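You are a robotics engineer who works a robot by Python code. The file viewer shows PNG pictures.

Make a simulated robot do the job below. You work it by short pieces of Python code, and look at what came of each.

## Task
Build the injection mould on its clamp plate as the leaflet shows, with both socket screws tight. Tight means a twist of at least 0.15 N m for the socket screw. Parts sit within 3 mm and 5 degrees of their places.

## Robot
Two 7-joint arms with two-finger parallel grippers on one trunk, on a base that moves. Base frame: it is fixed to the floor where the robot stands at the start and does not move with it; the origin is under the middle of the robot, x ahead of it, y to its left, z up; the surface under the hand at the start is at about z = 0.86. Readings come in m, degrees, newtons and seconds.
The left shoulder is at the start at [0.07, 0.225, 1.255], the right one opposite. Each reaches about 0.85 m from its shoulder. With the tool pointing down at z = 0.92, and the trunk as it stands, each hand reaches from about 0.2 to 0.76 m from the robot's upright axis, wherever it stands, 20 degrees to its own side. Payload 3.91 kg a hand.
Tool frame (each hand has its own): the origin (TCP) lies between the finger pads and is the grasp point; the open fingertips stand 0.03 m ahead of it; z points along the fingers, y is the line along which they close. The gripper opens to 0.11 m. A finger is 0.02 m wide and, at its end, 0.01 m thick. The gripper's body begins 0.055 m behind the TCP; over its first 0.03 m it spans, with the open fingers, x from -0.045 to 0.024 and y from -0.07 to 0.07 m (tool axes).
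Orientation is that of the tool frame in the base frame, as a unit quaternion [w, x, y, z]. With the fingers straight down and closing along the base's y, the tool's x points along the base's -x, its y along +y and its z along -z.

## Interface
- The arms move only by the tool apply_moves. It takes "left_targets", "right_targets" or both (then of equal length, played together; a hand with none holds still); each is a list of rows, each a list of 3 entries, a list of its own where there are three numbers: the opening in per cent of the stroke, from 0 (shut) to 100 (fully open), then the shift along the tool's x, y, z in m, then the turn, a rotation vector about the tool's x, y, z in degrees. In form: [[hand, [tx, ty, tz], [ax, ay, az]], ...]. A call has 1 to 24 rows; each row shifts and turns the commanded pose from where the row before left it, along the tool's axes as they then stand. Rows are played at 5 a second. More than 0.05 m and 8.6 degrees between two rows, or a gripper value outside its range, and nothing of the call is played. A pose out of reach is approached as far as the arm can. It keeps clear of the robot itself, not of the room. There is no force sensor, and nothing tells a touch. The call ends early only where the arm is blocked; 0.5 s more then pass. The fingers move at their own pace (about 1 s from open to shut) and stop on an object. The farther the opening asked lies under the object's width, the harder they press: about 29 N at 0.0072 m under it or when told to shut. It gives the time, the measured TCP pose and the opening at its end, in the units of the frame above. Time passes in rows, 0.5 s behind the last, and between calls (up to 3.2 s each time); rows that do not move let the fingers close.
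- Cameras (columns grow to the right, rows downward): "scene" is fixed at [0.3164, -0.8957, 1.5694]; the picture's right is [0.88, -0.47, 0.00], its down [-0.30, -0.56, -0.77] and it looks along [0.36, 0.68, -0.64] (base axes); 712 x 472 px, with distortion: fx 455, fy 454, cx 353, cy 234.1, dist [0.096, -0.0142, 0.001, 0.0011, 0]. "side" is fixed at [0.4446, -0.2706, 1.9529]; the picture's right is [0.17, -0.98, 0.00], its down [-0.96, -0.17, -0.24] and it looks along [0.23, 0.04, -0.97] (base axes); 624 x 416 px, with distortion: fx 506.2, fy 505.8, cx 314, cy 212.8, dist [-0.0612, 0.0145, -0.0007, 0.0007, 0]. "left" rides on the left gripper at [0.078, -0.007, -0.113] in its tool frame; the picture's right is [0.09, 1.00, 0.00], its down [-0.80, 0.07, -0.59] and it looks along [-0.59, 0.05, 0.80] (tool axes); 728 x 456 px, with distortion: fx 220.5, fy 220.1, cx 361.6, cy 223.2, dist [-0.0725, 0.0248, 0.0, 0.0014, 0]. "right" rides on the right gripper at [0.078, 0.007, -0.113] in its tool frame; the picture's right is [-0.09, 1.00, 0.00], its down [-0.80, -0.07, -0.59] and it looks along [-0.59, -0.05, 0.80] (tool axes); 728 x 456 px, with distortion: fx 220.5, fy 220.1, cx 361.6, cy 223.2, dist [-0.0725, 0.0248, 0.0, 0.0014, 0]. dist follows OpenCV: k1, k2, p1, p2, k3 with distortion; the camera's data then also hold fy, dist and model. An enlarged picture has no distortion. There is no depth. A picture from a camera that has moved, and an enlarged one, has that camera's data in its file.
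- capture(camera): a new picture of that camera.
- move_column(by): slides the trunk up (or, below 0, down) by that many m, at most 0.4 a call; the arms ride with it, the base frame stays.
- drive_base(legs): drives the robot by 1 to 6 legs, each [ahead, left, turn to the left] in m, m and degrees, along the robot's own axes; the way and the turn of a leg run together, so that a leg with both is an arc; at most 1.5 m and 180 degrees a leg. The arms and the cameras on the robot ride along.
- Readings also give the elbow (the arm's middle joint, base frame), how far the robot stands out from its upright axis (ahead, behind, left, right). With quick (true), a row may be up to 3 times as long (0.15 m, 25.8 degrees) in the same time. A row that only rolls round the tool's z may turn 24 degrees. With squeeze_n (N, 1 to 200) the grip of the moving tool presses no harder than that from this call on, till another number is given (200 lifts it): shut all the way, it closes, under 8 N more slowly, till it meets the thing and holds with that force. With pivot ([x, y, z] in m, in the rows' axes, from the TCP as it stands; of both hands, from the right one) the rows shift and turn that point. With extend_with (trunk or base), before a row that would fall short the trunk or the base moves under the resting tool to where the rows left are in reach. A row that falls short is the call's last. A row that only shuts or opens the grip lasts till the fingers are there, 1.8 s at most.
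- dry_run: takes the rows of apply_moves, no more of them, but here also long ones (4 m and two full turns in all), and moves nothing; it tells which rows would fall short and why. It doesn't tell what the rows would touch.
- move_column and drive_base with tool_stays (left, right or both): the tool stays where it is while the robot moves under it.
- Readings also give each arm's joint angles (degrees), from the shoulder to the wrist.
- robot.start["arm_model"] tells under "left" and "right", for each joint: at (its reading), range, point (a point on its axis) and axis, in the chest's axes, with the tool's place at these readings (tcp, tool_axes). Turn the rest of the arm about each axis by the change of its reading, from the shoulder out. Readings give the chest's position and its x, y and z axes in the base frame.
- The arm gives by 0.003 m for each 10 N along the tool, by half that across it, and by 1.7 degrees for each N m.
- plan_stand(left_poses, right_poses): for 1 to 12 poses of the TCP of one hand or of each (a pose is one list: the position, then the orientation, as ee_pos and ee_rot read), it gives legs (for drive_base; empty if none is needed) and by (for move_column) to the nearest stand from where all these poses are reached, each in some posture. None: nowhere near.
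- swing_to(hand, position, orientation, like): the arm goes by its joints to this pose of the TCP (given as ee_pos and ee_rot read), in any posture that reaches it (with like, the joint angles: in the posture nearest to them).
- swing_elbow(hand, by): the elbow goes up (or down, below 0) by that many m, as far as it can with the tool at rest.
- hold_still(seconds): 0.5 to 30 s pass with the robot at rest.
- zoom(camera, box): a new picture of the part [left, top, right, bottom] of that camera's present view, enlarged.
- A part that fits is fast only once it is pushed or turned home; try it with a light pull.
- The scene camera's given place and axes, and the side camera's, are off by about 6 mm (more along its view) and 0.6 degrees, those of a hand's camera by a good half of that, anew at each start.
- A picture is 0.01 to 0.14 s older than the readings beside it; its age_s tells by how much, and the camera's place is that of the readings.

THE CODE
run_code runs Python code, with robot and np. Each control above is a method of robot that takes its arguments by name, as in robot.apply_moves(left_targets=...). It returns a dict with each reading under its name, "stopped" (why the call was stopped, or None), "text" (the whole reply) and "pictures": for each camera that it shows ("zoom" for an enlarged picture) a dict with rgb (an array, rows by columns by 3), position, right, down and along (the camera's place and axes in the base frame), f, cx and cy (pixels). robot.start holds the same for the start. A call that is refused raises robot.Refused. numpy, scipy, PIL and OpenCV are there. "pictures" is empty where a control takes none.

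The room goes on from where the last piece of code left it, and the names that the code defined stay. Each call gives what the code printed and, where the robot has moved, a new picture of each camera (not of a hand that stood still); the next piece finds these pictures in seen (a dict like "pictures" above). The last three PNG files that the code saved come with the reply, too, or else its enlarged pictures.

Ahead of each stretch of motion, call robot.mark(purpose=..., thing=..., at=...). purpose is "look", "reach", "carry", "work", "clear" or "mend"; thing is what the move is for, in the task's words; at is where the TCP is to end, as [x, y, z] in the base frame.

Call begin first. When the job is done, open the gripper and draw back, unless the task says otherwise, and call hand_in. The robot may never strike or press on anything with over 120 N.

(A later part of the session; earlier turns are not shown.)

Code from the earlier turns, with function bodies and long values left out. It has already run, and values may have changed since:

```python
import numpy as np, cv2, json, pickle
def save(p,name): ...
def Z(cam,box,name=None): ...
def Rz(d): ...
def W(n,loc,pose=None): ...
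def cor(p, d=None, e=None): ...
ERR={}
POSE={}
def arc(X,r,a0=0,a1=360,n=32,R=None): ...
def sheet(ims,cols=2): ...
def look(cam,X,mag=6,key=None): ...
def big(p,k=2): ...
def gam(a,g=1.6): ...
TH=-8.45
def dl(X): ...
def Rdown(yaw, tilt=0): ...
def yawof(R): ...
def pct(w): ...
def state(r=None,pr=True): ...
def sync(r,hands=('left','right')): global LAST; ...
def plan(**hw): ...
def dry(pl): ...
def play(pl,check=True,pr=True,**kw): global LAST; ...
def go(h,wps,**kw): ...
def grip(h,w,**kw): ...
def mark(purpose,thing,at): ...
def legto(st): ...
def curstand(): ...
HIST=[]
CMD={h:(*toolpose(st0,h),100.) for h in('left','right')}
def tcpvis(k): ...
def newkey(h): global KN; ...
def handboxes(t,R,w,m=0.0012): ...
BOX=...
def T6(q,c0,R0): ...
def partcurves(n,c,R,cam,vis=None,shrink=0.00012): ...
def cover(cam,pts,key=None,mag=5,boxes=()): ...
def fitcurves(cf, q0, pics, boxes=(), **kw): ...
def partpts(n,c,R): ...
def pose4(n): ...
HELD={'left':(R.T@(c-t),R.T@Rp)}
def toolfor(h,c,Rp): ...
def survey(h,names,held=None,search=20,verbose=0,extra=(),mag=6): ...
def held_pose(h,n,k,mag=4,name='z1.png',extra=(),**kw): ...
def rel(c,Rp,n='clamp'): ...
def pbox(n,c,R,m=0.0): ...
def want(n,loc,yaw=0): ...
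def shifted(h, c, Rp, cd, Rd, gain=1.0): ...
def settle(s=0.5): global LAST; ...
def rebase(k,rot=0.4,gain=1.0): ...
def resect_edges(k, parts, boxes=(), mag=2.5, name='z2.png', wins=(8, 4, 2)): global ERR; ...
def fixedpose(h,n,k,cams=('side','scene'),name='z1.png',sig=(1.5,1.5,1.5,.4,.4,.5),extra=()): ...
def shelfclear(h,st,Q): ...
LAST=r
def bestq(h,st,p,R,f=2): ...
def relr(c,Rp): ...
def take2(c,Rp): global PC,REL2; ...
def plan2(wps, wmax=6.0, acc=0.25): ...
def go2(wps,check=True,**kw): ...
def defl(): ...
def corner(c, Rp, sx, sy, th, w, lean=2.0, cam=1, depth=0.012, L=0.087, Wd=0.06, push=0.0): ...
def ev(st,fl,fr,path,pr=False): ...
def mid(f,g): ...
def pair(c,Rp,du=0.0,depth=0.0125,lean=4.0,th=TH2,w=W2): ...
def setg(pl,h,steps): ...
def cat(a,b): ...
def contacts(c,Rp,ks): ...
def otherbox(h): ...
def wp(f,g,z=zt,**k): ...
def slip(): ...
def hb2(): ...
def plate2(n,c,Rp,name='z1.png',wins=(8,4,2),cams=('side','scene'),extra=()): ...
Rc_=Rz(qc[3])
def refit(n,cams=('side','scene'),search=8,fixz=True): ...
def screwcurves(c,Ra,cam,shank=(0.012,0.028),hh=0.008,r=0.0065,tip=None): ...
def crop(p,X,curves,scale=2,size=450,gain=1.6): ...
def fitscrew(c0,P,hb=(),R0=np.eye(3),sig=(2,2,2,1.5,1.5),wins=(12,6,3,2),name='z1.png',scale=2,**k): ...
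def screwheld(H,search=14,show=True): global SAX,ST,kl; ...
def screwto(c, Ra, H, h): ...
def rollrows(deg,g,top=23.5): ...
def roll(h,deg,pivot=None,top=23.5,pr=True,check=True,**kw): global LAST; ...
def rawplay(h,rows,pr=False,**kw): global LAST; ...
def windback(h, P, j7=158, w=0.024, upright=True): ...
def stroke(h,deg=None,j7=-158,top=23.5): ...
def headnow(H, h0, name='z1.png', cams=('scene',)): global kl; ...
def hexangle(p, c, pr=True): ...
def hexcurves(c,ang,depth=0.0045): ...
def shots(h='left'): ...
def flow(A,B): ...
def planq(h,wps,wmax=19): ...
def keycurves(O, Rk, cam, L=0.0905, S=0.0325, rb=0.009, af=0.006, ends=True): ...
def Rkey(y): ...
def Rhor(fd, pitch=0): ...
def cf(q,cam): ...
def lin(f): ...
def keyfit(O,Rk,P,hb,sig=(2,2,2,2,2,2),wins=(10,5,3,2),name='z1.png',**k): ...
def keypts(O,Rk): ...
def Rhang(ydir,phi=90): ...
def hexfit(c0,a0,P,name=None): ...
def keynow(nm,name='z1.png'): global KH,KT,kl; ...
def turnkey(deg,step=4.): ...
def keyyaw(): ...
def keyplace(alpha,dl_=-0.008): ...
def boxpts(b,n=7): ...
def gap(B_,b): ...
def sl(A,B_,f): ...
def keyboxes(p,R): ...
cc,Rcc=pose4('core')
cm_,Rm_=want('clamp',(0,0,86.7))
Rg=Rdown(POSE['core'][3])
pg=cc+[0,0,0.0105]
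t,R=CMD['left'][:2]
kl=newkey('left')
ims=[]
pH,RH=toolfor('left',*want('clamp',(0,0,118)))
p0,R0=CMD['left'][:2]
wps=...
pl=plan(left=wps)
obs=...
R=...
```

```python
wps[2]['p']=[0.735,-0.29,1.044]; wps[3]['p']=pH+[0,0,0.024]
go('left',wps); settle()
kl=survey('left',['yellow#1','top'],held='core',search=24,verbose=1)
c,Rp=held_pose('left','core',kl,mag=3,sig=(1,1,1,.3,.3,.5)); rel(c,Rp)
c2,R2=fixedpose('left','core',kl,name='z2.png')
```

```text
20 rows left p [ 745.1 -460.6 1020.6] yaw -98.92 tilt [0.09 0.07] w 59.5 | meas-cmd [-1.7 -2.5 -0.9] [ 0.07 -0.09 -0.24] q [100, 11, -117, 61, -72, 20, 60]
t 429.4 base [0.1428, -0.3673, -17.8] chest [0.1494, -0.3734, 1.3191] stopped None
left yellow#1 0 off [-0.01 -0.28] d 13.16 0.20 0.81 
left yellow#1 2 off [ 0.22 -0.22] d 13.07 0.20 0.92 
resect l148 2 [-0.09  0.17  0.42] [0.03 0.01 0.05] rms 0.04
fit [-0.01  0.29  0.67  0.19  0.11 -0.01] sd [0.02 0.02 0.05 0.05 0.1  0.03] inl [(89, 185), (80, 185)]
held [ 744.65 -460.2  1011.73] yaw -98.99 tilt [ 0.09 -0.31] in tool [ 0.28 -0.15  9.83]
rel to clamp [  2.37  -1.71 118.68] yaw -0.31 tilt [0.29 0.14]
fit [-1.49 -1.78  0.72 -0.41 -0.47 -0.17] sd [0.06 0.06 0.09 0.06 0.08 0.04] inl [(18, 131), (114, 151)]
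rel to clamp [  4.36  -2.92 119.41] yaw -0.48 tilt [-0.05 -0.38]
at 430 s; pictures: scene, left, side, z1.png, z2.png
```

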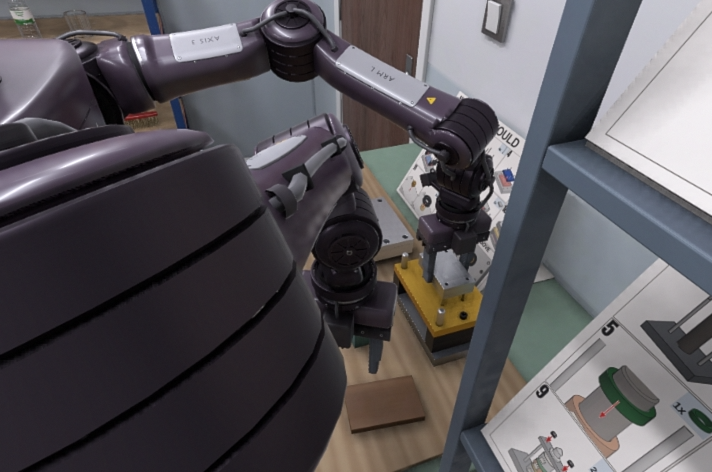

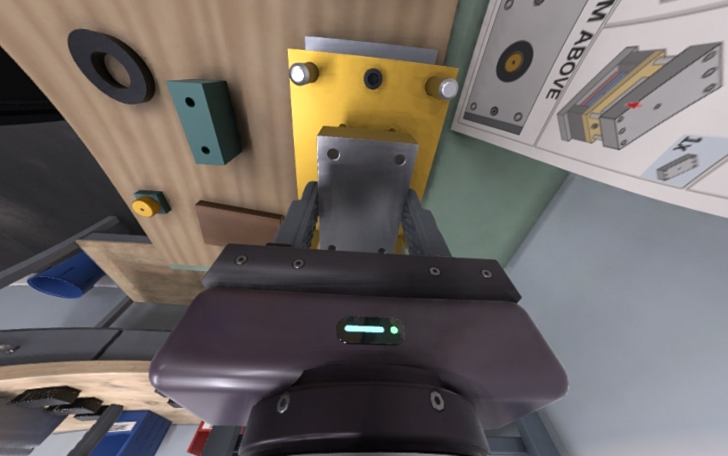

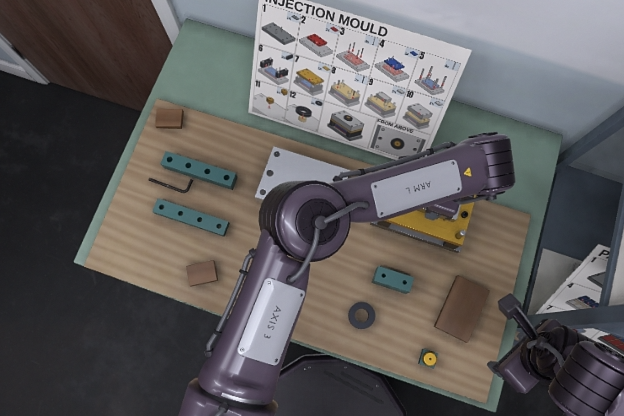

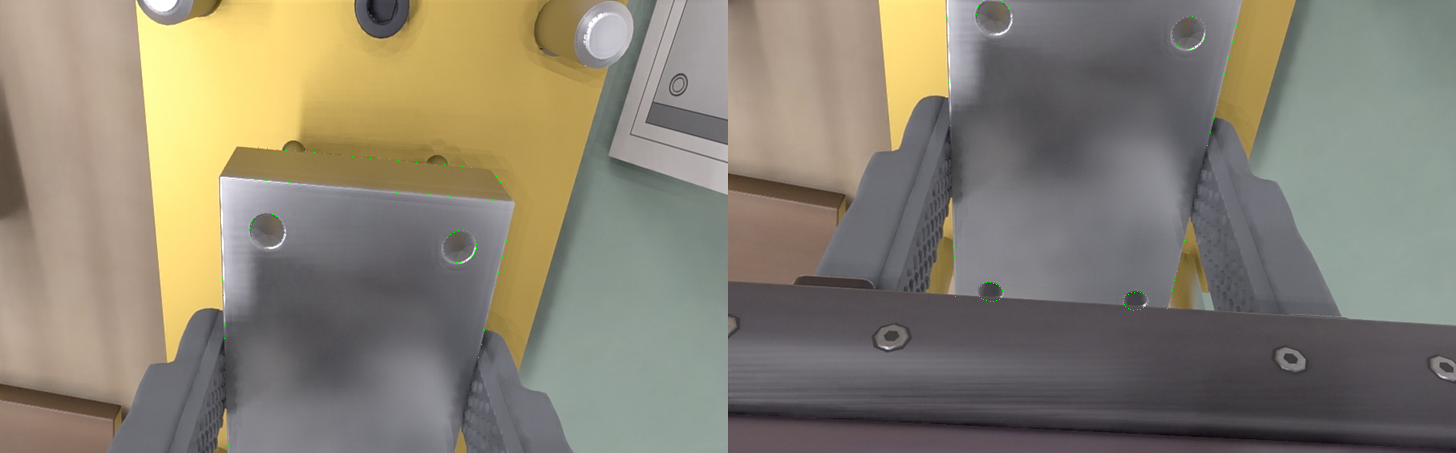

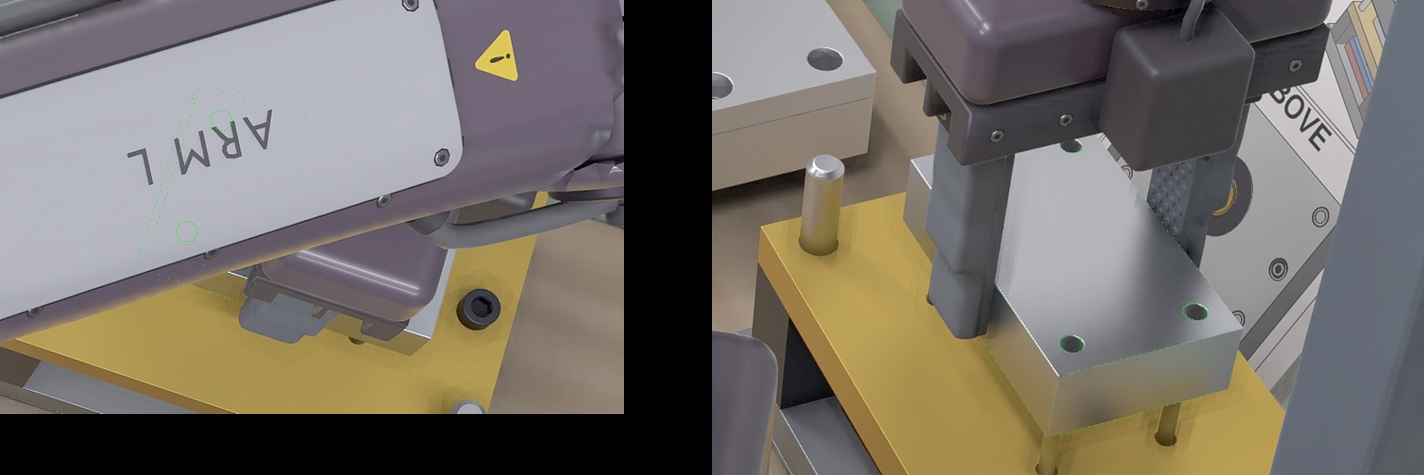

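```python
def corefit(k,name='z1.png',dims=False,cams=('scene',),ex=()):
    t,R=tcpvis(k); a,Ra=HELD['left']; c0,R0=t+R@a,R@Ra; hb=handboxes(t,R,LAST['left_grip_width'])+list(ex)
    pics=cover('left',partpts('core',c0,R0),k,4,hb)+[look(cm,c0,6) for cm in cams]; vis={}; B0=BOX['core']
    def cf(q,cam):
        if dims: BOX['core']=tuple(np.array(B0)+q[6:9])
        key=tuple(np.round(cam,4)); C,v=partcurves('core',*T6(q,c0,R0),cam,vis.get(key)); vis[key]=v; return C
    q=fitcurves(cf,np.zeros(9 if dims else 6),pics,hb,sig=(1,1,1,.3,.3,.5)+((1,1,1) if dims else ()),wins=(8,4,2),name=name)
    if dims: BOX['core']=tuple(np.array(B0)+q[6:9]); print(BOX['core'])
    c,Rp=T6(q,c0,R0); HELD['left']=(R.T@(c-t),R.T@Rp); rel(c,Rp); print('in tool',np.round(HELD['left'][0]*1e3,2)); return c,Rp
resect_edges(kl,['yellow#1'],boxes=[pbox('core',c,Rp,0.002)],name='z2.png'); print(ERR[kl]*1e3)
c,Rp=corefit(kl,dims=True)
```

```text
fit [ 0.17 -0.44  0.07  0.09  0.01 -0.04] sd [0.47 0.32 0.11 0.1  0.14 0.02] inl [(85, 130), (26, 130)]
[ 0.0843 -0.2667  0.4862  2.1064  0.4605  0.279 ]
fit [-0.08 -0.36 -0.82 -0.25  0.05 -0.01  0.1   0.55  0.1 ] sd [0.01 0.01 0.03 0.03 0.06 0.02 0.04 0.03 0.05] inl [(79, 185), (50, 185), (103, 151)]
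(np.float64(96.09684613960724), np.float64(59.55126047763706), np.float64(25.600537557349732))
rel to clamp [  2.96  -1.61 117.81] yaw -0.35 tilt [0.13 0.18]
in tool [-0.09 -0.18 10.65]
at 430 s; pictures: z2.png, z1.png
```

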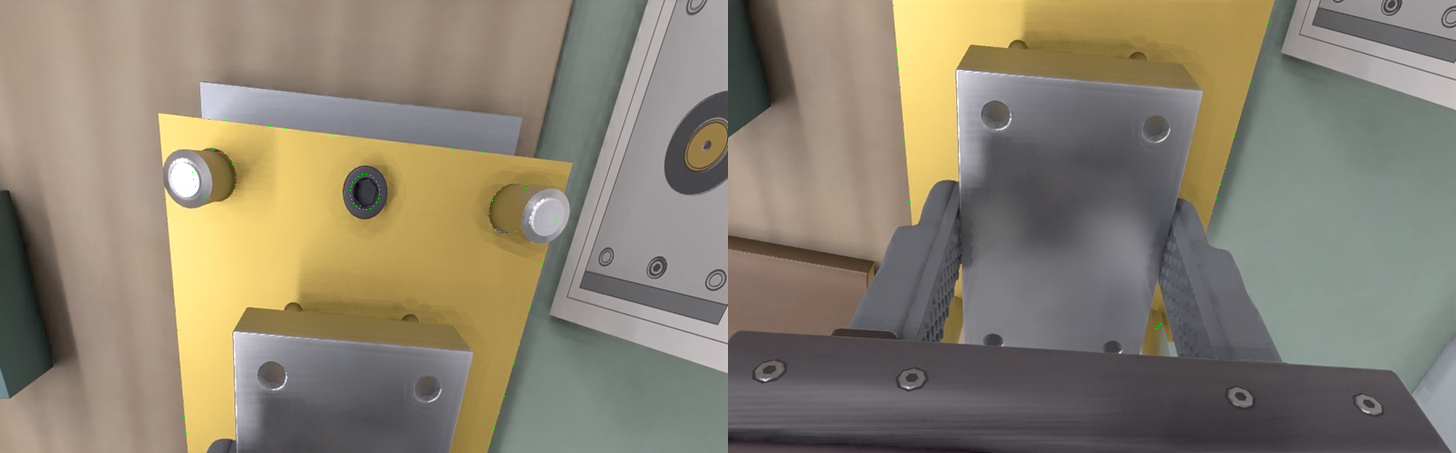

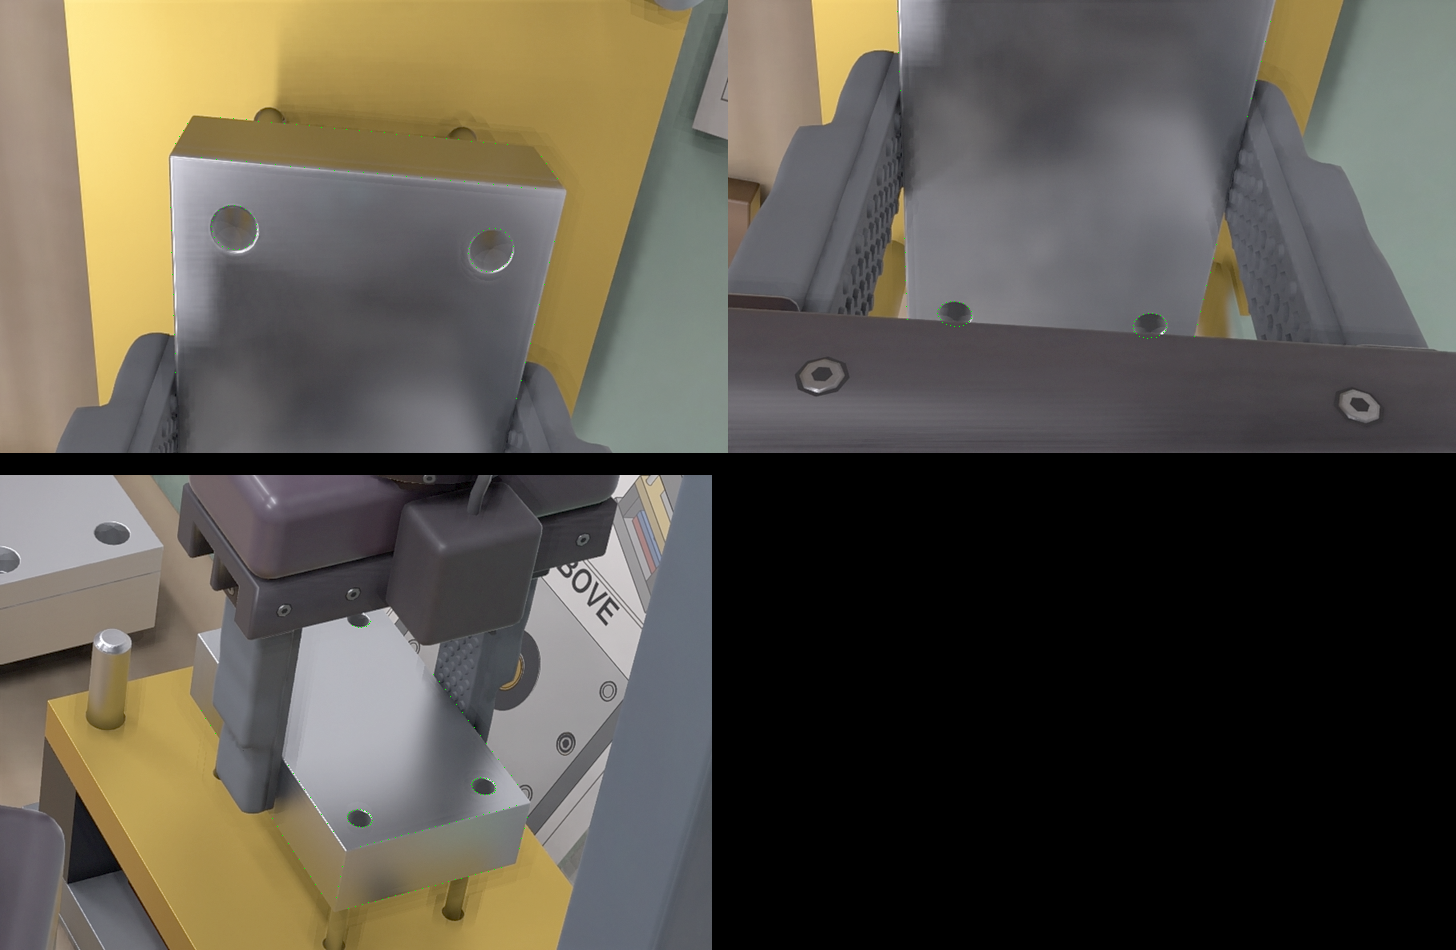

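```python
t,R=tcpvis(kl); p,R0,g=CMD['left']; e=t-p; CMD['left']=(t,R0,g)
p1,R1=shifted('left',c,Rp,*want('clamp',(0,0,114),-0.1),gain=0.7); p1[:2]+=0.1*e[:2]
go('left',[dict(p=p1,R=R1,v=0.003)])
kl=survey('left',['yellow#1'],held='core',search=14); c,Rp=corefit(kl); print((tcpvis(kl)[0]-CMD['left'][0])*1e3)
```

```text
2 rows left p [ 747.2 -456.7 1015.8] yaw -98.44 tilt [0.01 0.16] w 59.5 | meas-cmd [ 0.5  1.6 -1.9] [0.27 0.1  0.07] q [100, 11, -118, 61, -71, 20, 60]
t 430.7 base [0.1428, -0.3673, -17.8] chest [0.1494, -0.3734, 1.3191] stopped None
resect l149 1 [-0.29 -0.36  0.07] [-0.07  0.06  0.01] rms 0.02
fit [ 0.16 -0.09 -0.29 -0.02 -0.04  0.17] sd [0.01 0.01 0.02 0.03 0.06 0.02] inl [(96, 185), (41, 185), (117, 160)]
rel to clamp [ -1.24  -0.43 113.32] yaw 0.27 tilt [-0.13  0.14]
in tool [-0.15 -0.01 10.94]
[-0.1702  1.6711 -0.3866]
at 431 s; pictures: scene, left, side, z1.png
```

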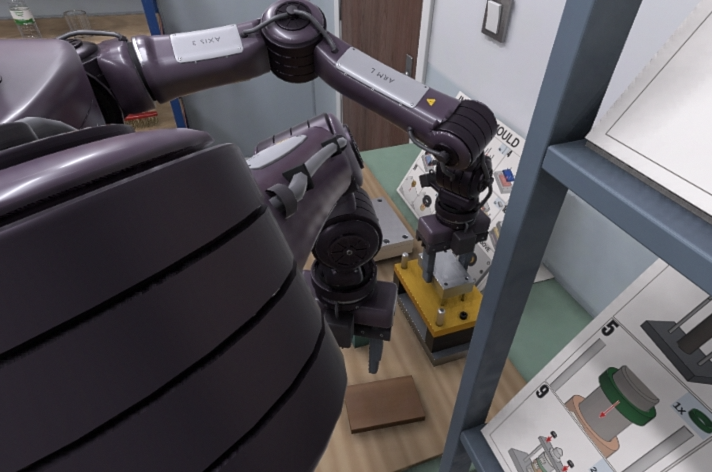

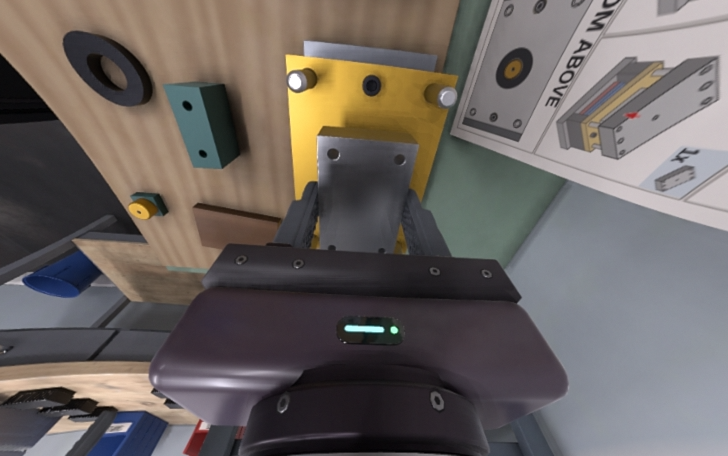

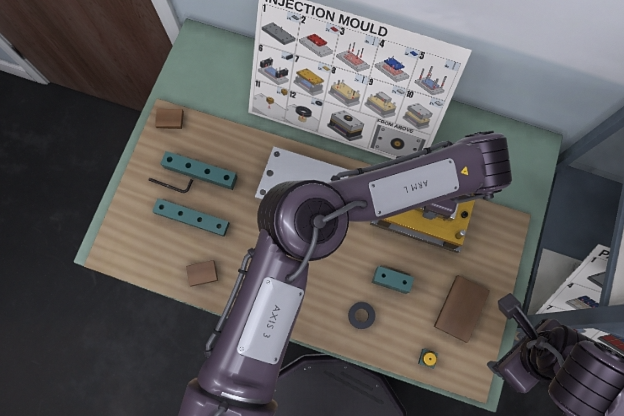

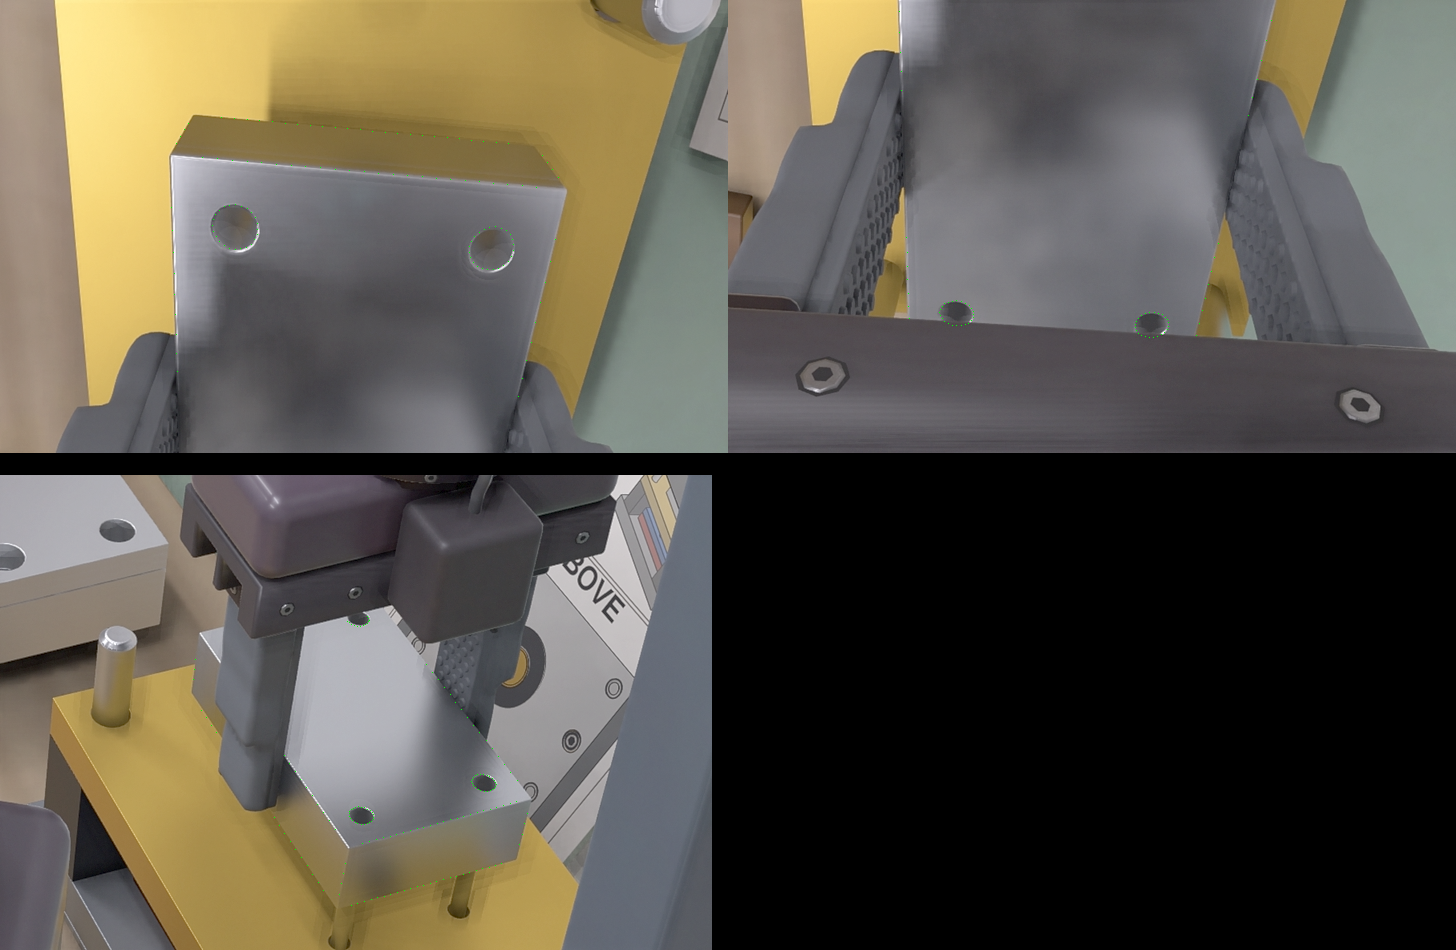

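```python
p,R0,g=CMD['left']; d=Rc_@np.array([0.8,0.3,0])/1e3; R1=Rz(-0.15)@R0
go('left',[dict(p=p+d-[0,0,0.0005],R=R1,v=0.002),dict(p=p+d-[0,0,0.004],v=0.002),dict(p=p+d-[0,0,0.009],v=0.003)])
kl=survey('left',['yellow#1'],held='core',search=14); c,Rp=corefit(kl); print((tcpvis(kl)[0]-CMD['left'][0])*1e3)
```

```text
4 rows left p [ 747.5 -458.8 1007.4] yaw -98.44 tilt [0.01 0.16] w 59.5 | meas-cmd [ 0.7  0.4 -1.3] [0.27 0.1  0.22] q [98, 10, -118, 60, -71, 20, 60]
t 431.8 base [0.1428, -0.3673, -17.8] chest [0.1493, -0.3734, 1.3191] stopped None
resect l150 2 [-0.08  0.14  0.68] [0.02 0.01 0.04] rms 0.05
fit [-0.08 -0.05 -0.15  0.04 -0.22 -0.07] sd [0.01 0.01 0.02 0.03 0.06 0.02] inl [(97, 185), (36, 185), (112, 154)]
rel to clamp [  0.17   0.79 104.57] yaw 0.24 tilt [ 0.03 -0.06]
in tool [-0.21 -0.09 11.09]
[0.7306 0.9618 0.0146]
at 432 s; pictures: scene, left, side, z1.png
```

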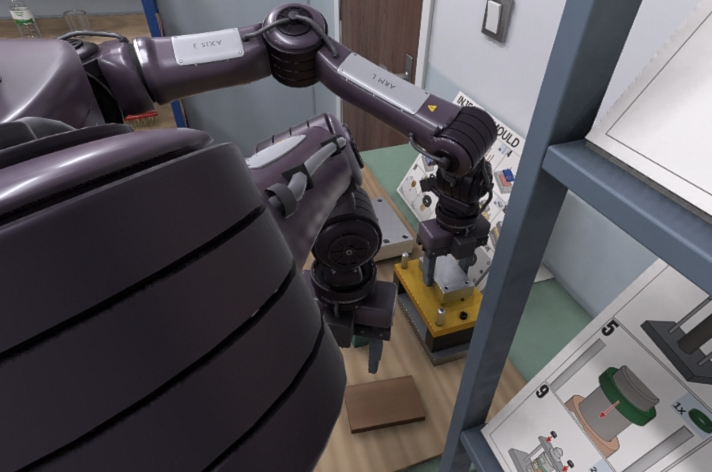

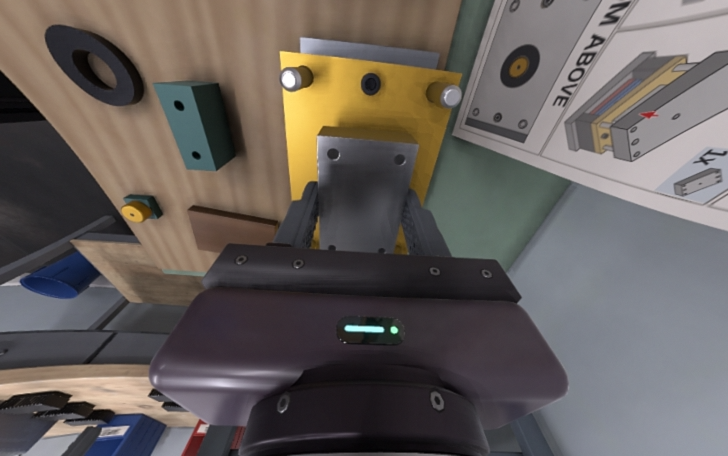

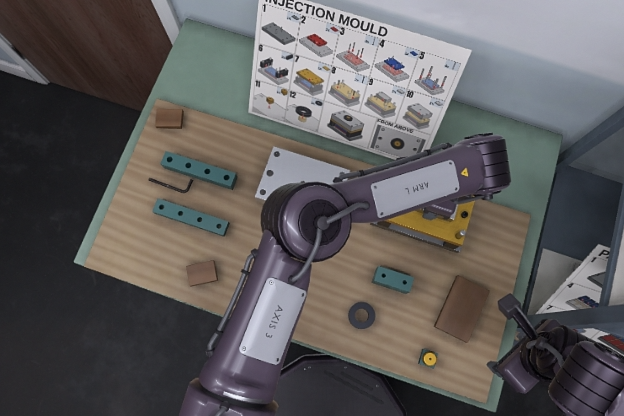

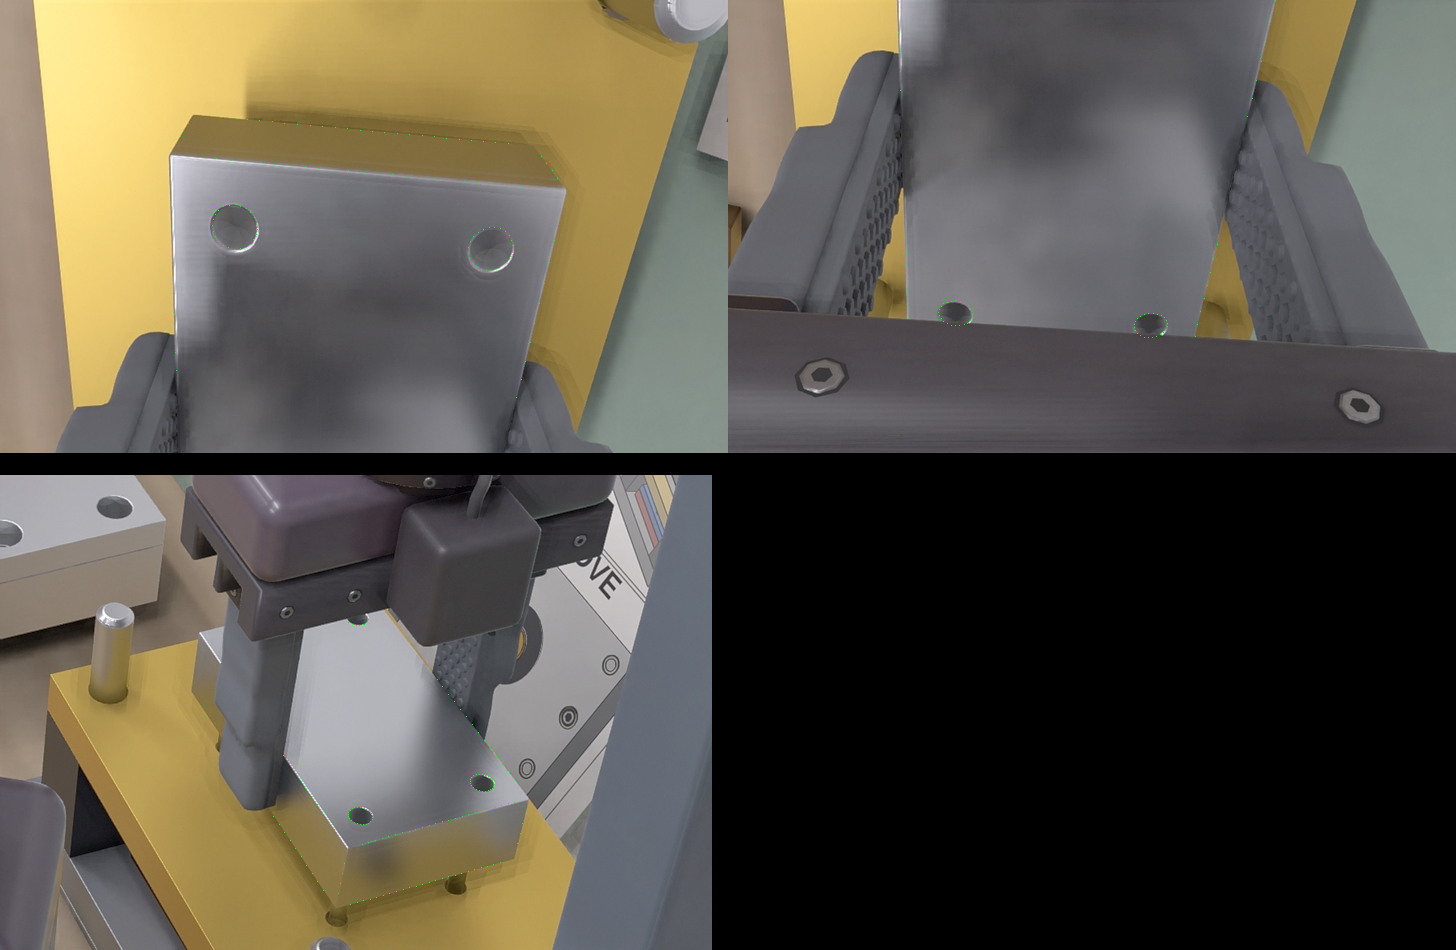

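```python
p,R0,g=CMD['left']; d=Rc_@np.array([0.0,-0.6,0])/1e3; R1=Rz(-0.25)@R0
go('left',[dict(p=p+d-[0,0,0.013],R=R1,v=0.006),dict(p=p+d-[0,0,0.0202],v=0.003)])
kl=survey('left',['yellow#1'],held='core',search=14); c,Rp=corefit(kl); print((tcpvis(kl)[0]-CMD['left'][0])*1e3)
```

```text
5 rows left p [ 746.4 -458.   989.2] yaw -99.08 tilt [0.17 0.15] w 59.5 | meas-cmd [0.1 1.1 0.7] [ 0.26 -0.06 -0.17] q [96, 10, -118, 59, -69, 19, 60]
t 433.1 base [0.1428, -0.3673, -17.8] chest [0.1484, -0.3712, 1.3183] stopped None
resect l151 2 [-0.04 -0.58  1.22] [-0.1  -0.02 -0.05] rms 0.08
fit [ 0.05 -0.05 -0.23  0.18  0.14  0.04] sd [0.01 0.01 0.03 0.03 0.06 0.02] inl [(99, 185), (36, 185), (99, 145)]
rel to clamp [ 0.48  0.06 86.39] yaw -0.18 tilt [ 0.07 -0.23]
in tool [-0.25 -0.03 11.32]
[0.4491 0.7562 2.2621]
at 433 s; pictures: scene, left, side, z1.png
```

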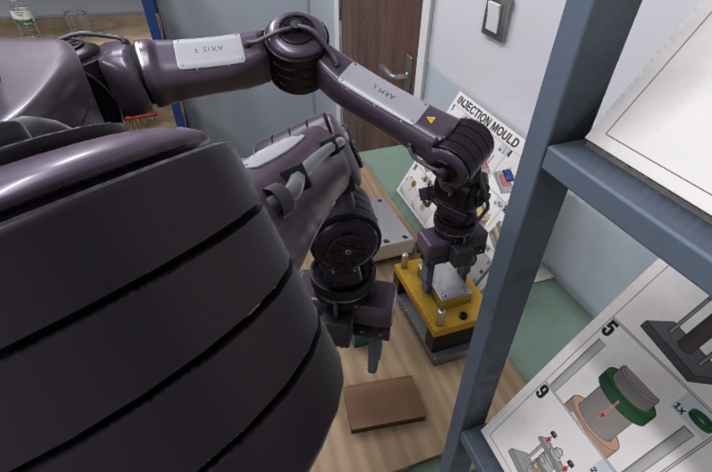

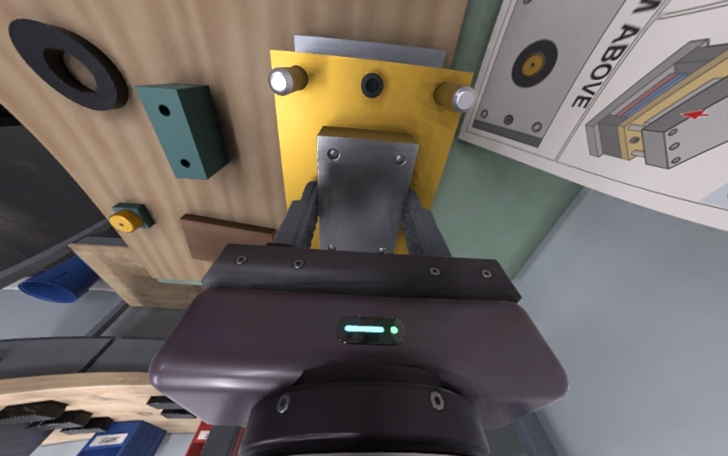

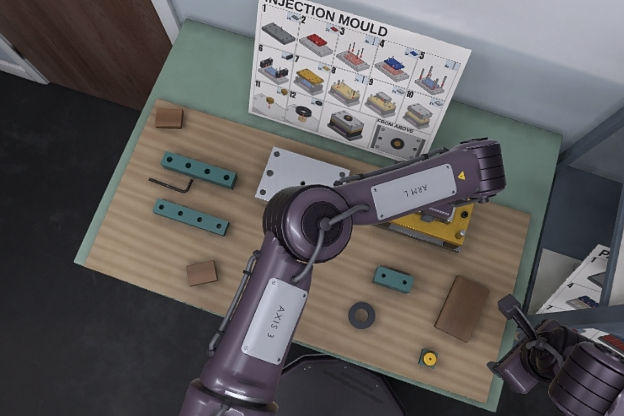

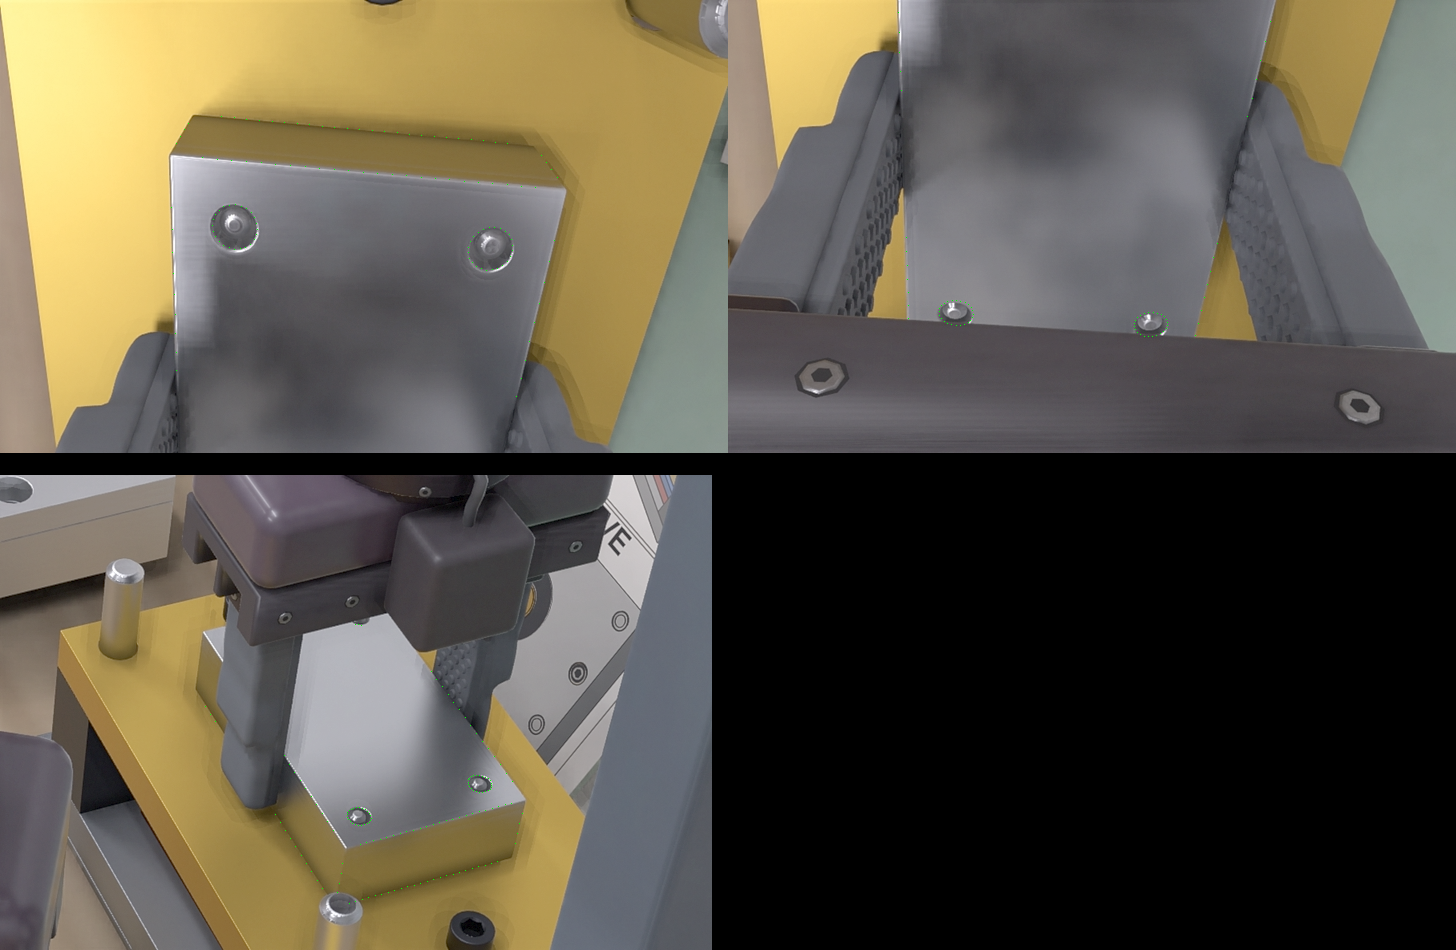

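```python
POSE['core#1']=np.r_[c,np.degrees(np.arctan2(Rp[1,0],Rp[0,0]))]
ct,Rt=pose4('top'); cs,Rs_=want('clamp',(0,0,101.2)); zt2=cs[2]+0.047
path=[(ct,Rt),(np.r_[ct[:2],zt2-0.04],Rt),(np.r_[(ct*0.7+cs*0.3)[:2],zt2],Rt),(np.r_[cs[:2],zt2],Rs_),(cs,Rs_)]
DEP=0.021
fl=lambda c,Rp:pair(c,Rp,0,DEP)[0]; fr=lambda c,Rp:pair(c,Rp,0,DEP)[1]
st=curstand(); print(ev(st,fl,fr,path,pr=True))
import time; t0=time.time(); RES=[]
for l in (-0.342,-0.30,-0.26,-0.22,-0.18):
    for hd in (-9.35,0,8,16):
        for z in (1.28,1.32,1.37):
            for d in (0.195,0.16):
                r=ev((d,l,hd,z),fl,fr,path)
                if r is not None: RES.append((min(r[0],r[1]),d,l,hd,z,np.round(r)))
RES.sort(key=lambda x:-x[0]); print(time.time()-t0)
for r in RES[:25]: print(r)
print([r for r in RES if r[2]==-0.342][:6])
```

```text
None
3.2798984050750732
(np.float64(16.965241042791376), 0.195, -0.22, 0, 1.28, array([ 17.,  18., 311.,  54.,  43.]))
(np.float64(16.613472810268235), 0.195, -0.22, 0, 1.32, array([ 17.,  17., 313.,  50.,  48.]))
(np.float64(15.338317667789454), 0.195, -0.3, 8, 1.28, array([ 17.,  15., 305.,   5.,  44.]))
(np.float64(14.585759612417178), 0.195, -0.22, 0, 1.37, array([ 15.,  15., 314.,  48.,  53.]))
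(np.float64(14.0), 0.195, -0.3, 8, 1.32, array([ 16.,  14., 308.,  -2.,  49.]))
(np.float64(11.90262719583555), 0.195, -0.3, 8, 1.37, array([ 15.,  12., 310.,  -4.,  55.]))
(np.float64(10.0), 0.195, -0.26, 8, 1.28, array([ 10.,  18., 305.,  19.,  42.]))
(np.float64(9.971650129218176), 0.195, -0.26, 0, 1.28, array([ 18.,  10., 312.,  40.,  46.]))
(np.float64(9.650345614445541), 0.195, -0.18, -9.35, 1.28, array([ 18.,  10., 318.,  97.,  42.]))
(np.float64(9.596828707534883), 0.16, -0.22, 0, 1.28, array([ 10.,  12., 302.,  81.,  30.]))
(np.float64(9.179314658765463), 0.195, -0.26, 8, 1.32, array([  9.,  20., 309.,  14.,  49.]))
(np.float64(8.914186331288192), 0.195, -0.18, 0, 1.28, array([  9.,  18., 308.,  73.,  38.]))
(np.float64(8.520046307436985), 0.16, -0.22, 0, 1.32, array([  9.,   9., 304.,  79.,  34.]))
(np.float64(8.328780521124571), 0.195, -0.342, 16, 1.28, array([  8.,  18., 298., -28.,  41.]))
(np.float64(8.242515434782831), 0.16, -0.3, 8, 1.28, array([  8.,   9., 298.,  31.,  34.]))
(np.float64(8.101325199370109), 0.195, -0.26, 0, 1.32, array([ 21.,   8., 314.,  35.,  50.]))
(np.float64(8.0), 0.195, -0.18, -9.35, 1.32, array([ 20.,   8., 319.,  93.,  47.]))
(np.float64(7.9254813109445195), 0.195, -0.18, 0, 1.32, array([  8.,  20., 311.,  69.,  44.]))
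(np.float64(7.23612648743125), 0.195, -0.342, 16, 1.32, array([  7.,  19., 303., -33.,  48.]))
(np.float64(7.174287671402169), 0.16, -0.3, 8, 1.32, array([  7.,   8., 299.,  27.,  38.]))
(np.float64(6.502504093025095), 0.195, -0.26, 0, 1.37, array([ 22.,   7., 315.,  33.,  54.]))
(np.float64(6.483909285137003), 0.195, -0.26, 8, 1.37, array([  6.,  20., 311.,  11.,  57.]))
(np.float64(6.022757200205234), 0.16, -0.22, 0, 1.37, array([  6.,   9., 306.,  79.,  41.]))
(np.float64(5.896223029806464), 0.195, -0.18, -9.35, 1.37, array([ 22.,   6., 319.,  92.,  50.]))
(np.float64(5.502444151350176), 0.195, -0.18, 0, 1.37, array([  6.,  22., 315.,  66.,  52.]))
[(np.float64(8.328780521124571), 0.195, -0.342, 16, 1.28, array([  8.,  18., 298., -28.,  41.])), (np.float64(7.23612648743125), 0.195, -0.342, 16, 1.32, array([  7.,  19., 303., -33.,  48.])), (np.float64(4.513464564547945), 0.195, -0.342, 16, 1.37, array([  5.,  16., 302., -35.,  50.])), (np.float64(3.8549779087057345), 0.195, -0.342, 8, 1.32, array([ 20.,   4., 307., -13.,  49.])), (np.float64(3.8447765782642023), 0.195, -0.342, 8, 1.28, array([ 18.,   4., 305.,  -9.,  44.]))]
at 433 s; pictures: none, as the robot has not moved
```

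```python
seen_=[]
for r in HIST:
    x,y,hd=r['robot x, y, heading']; s=(round(dl([x,y])[0],3),round(dl([x,y])[1],3),round(hd-TH,1))
    if not seen_ or np.abs(np.array(s)-seen_[-1]).max()>0.004 and abs(s[1]-seen_[-1][1])>0.004: seen_.append(s)
print(seen_)
print({k:v for k,v in LAST.items() if 'stand' in k or 'elbow' in k})
ST2=(0.195,-0.22,0,1.32)
ev(ST2,fl,fr,path,pr=True)
B0=np.array([0.441,-0.510,0.897]); G0=np.array([0.505,-0.362,0.883])
for h in ('left','right'):
    for nm,p in (('bush',B0+[0,0,0.02]),('bush up',B0+[0,0,0.07]),('mid',(B0+cs)/2*[1,1,0]+[0,0,1.0]),('ring',G0+[0,0,0.02]),('ringmid',(G0+cs)/2*[1,1,0]+[0,0,1.0]),('top',cs+[0,0,0.03]),('topup',cs+[0,0,0.07])):
        q,m=bestq(h,ST2,p,Rdown(0)); print(h,nm,None if q is None else (np.round(q),round(m),round(1e3*shelfclear(h,ST2,q[None])[0])))
```

```text
[(np.float64(0.189), np.float64(-0.215), -34.5), (np.float64(0.195), np.float64(-0.342), -9.4)]
{'left_elbow': [0.5746, -0.2368, 1.3435], 'right_elbow': [0.2922, -0.8067, 1.4807], 'stands out': [0.661, 0.265, 0.341, 0.445]}
[ 26.  17. 582. 189.  67.] [  94   36 -121   82  -58    8   75] [  86   -6 -112   53  -66    9  -89]
[ 22.  18. 578. 180.  60.] [ 106   37 -125   88  -62   15   79] [  98   -5 -115   63  -66   19  -82]
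[ 22.  24. 498. 126.  57.] [ 111   26 -124   86  -62   21   89] [ 109    7 -123   77  -60   25  -80]
[ 17.  20. 313.  55.  48.] [ 104   -6 -119   58  -66   27   95] [ 110   31 -125   81  -64   22 -102]
[ 17.  22. 314.  50.  53.] [  96   -6 -118   54  -66   22   91] [ 103   31 -123   78  -62   17 -103]
left bush None
left bush up None
left mid None
left ring (array([  87.,   -3., -116.,   92.,  -64.,   -4., -167.]), 20, 297)
left ringmid (array([  97.,  -10., -113.,   67.,  -70.,   16.,  177.]), 13, 254)
left top None
left topup None
right bush (array([  84.,   59., -115.,  126.,  -66.,  -20.,  145.]), 18, 115)
right bush up (array([  93.,   61., -115.,  132.,  -72.,  -14.,  150.]), 12, 121)
right mid (array([ 109.,   35., -126.,  105.,  -62.,    9.,  149.]), 21, 68)
right ring (array([  90.,   20., -122.,  110.,  -60.,  -10.,  168.]), 24, 69)
right ringmid (array([ 108.,   20., -125.,   96.,  -60.,   14.,  156.]), 22, 75)
right top (array([ 104.,   10., -128.,   61.,  -64.,   29.,  135.]), 19, 109)
right topup (array([ 109.,   10., -129.,   63.,  -66.,   32.,  135.]), 18, 111)
at 433 s; pictures: none, as the robot has not moved
```

```python
p=cor(Z('side',[230,310,390,416])); save(gam(big(p,2),2.2) if not isinstance(big(p,2),dict) else gam(big(p,2)['rgb'],2.2),'a.png')
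p2=cor(Z('side',[280,310,440,416])); save(gam(big(p2,2),2.2),'b.png')
print(robot.start['text'][:1500])
```

```text
time: 0.0
left_ee_pos: [0.4836, 0.0771, 1.1807]
left_ee_rot: [0.0, 0.0, 1.0, 0.001]
left_grip_width: 0.1098
left_joint angles: [131.7, 19.4, -111.5, 91.6, -83.7, 38.6, 156.7]
left_elbow: [0.2919, 0.3068, 1.4435]
right_ee_pos: [0.4496, -0.3501, 1.2053]
right_ee_rot: [-0.001, 0.0, 1.0, 0.001]
right_grip_width: 0.1099
right_joint angles: [-15.8, 139.7, 23.6, 100.9, -78.2, 46.0, 123.8]
right_elbow: [0.1506, -0.4124, 1.4795]
trunk travel left (down, up): [-0.75, 0.19]
robot x, y, heading: [-0.0037, -0.0011, -0.0]
stands out: [0.534, 0.265, 0.379, 0.494]
chest position: [0.0051, -0.0013, 1.2543]
chest axes: [[1.0, 0.0, -0.0039], [0.0, 1.0, 0.0011], [0.0039, -0.0011, 1.0]]
at 433 s; pictures: a.png, b.png
```

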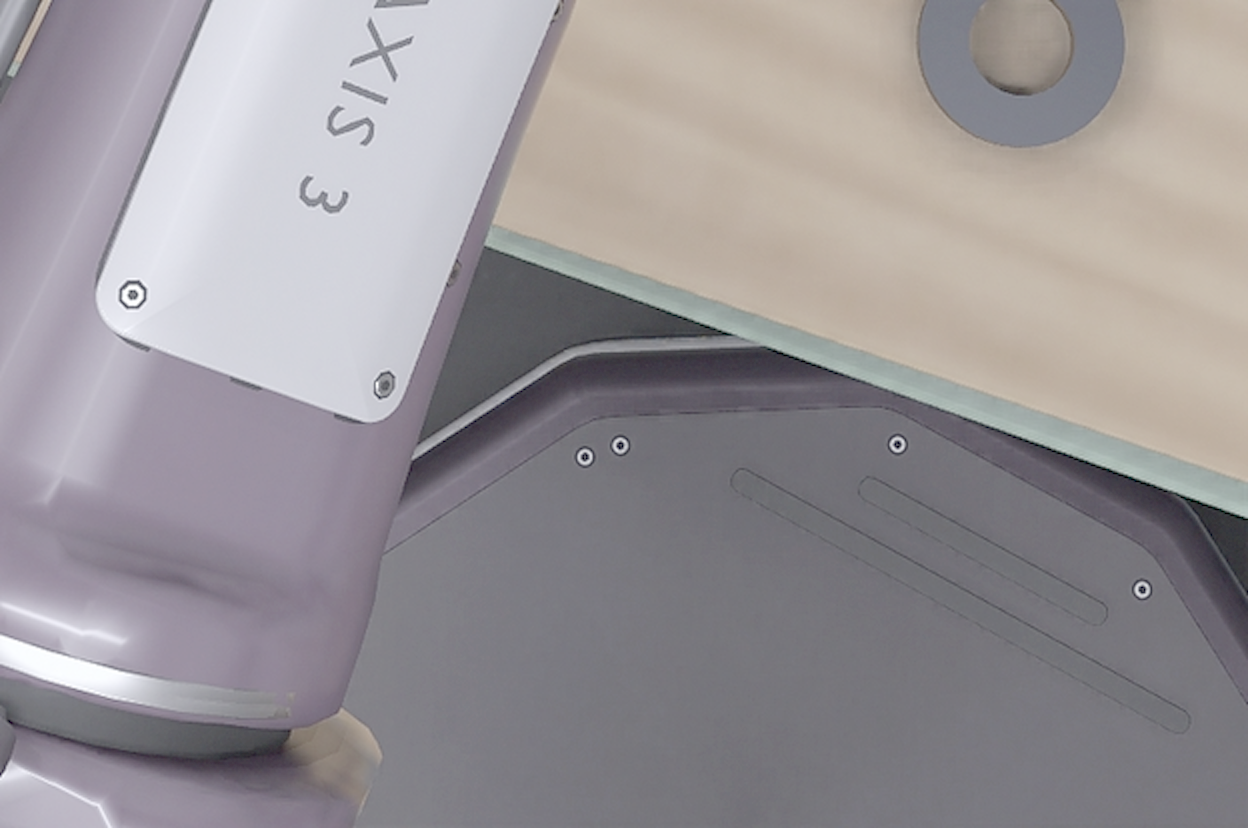

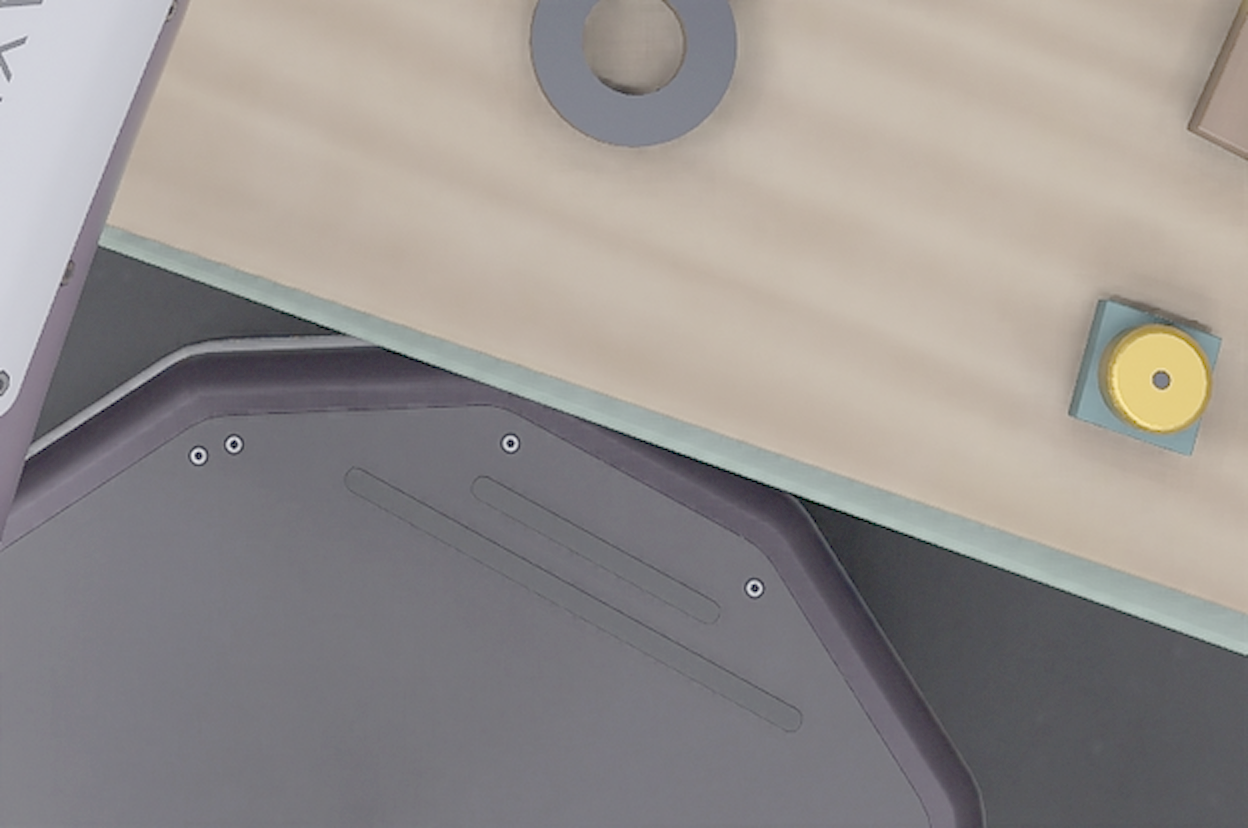

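```python
p,R0,g=CMD['left']; pu=p+[0,0,0.062]
mark('clear','core insert',pu)
play({'left':[(p+[0,0,0.0015],R0,pct(0.075))]},check=False,pr=False)
print(LAST['left_grip_width'])
go('left',[dict(p=p+[0,0,0.028],v=0.015),dict(p=pu,v=0.03)])
lg=legto(ST2); print(lg); v=Rz(-lg[2])@[lg[0],lg[1],0]; legs=[[0,0,lg[2]],[float(v[0]),float(v[1]),0]]; print(legs)
(a,Ra),(b,Rb)=pair(ct,Rt,0.005,DEP); print(a,yawof(Ra),b,yawof(Rb))
mark('reach','top plate',(a+b)/2)
r=robot.drive_base(legs=legs); sync(r); state(); print(curstand())
```

```text
0.0754
4 rows left p [ 746.9 -458.  1050.5] yaw -99.08 tilt [0. 0.] w 75.4 | meas-cmd [0.6 1.1 0. ] [ 0.11  0.11 -0.17] q [103, 11, -117, 62, -74, 22, 60]
t 435.1 base [0.1428, -0.3673, -17.8] chest [0.1472, -0.3728, 1.3207] stopped None
[-0.020094381648557758, 0.120667353106333, 9.350000000000001]
[[0, 0, 9.350000000000001], [-0.00022319810251698554, 0.1223288374102091, 0]]
[ 0.7311 -0.1019  0.9332] -70.3114618408618 [ 0.7061 -0.2735  0.9332] -126.3114618408618
left p [ 772.  -234.6 1050.4] yaw -89.51 tilt [ 0.08 -0.08] w 75.4 | meas-cmd [0. 0. 0.] [0. 0. 0.] q [103, 11, -117, 62, -74, 22, 60]
right p [ 523.5 -414.4 1112. ] yaw -120.57 tilt [0.26 0.01] w 60.4 | meas-cmd [0. 0. 0.] [0. 0. 0.] q [129, 32, -121, 125, -64, 22, -69]
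t 437.5 base [0.1627, -0.2481, -8.4] chest [0.1679, -0.2468, 1.3208] stopped None
(np.float64(0.19739117707581047), np.float64(-0.22149858512556247), 0.049999999999998934, 1.3208)
at 438 s; pictures: scene, right, left, side
```

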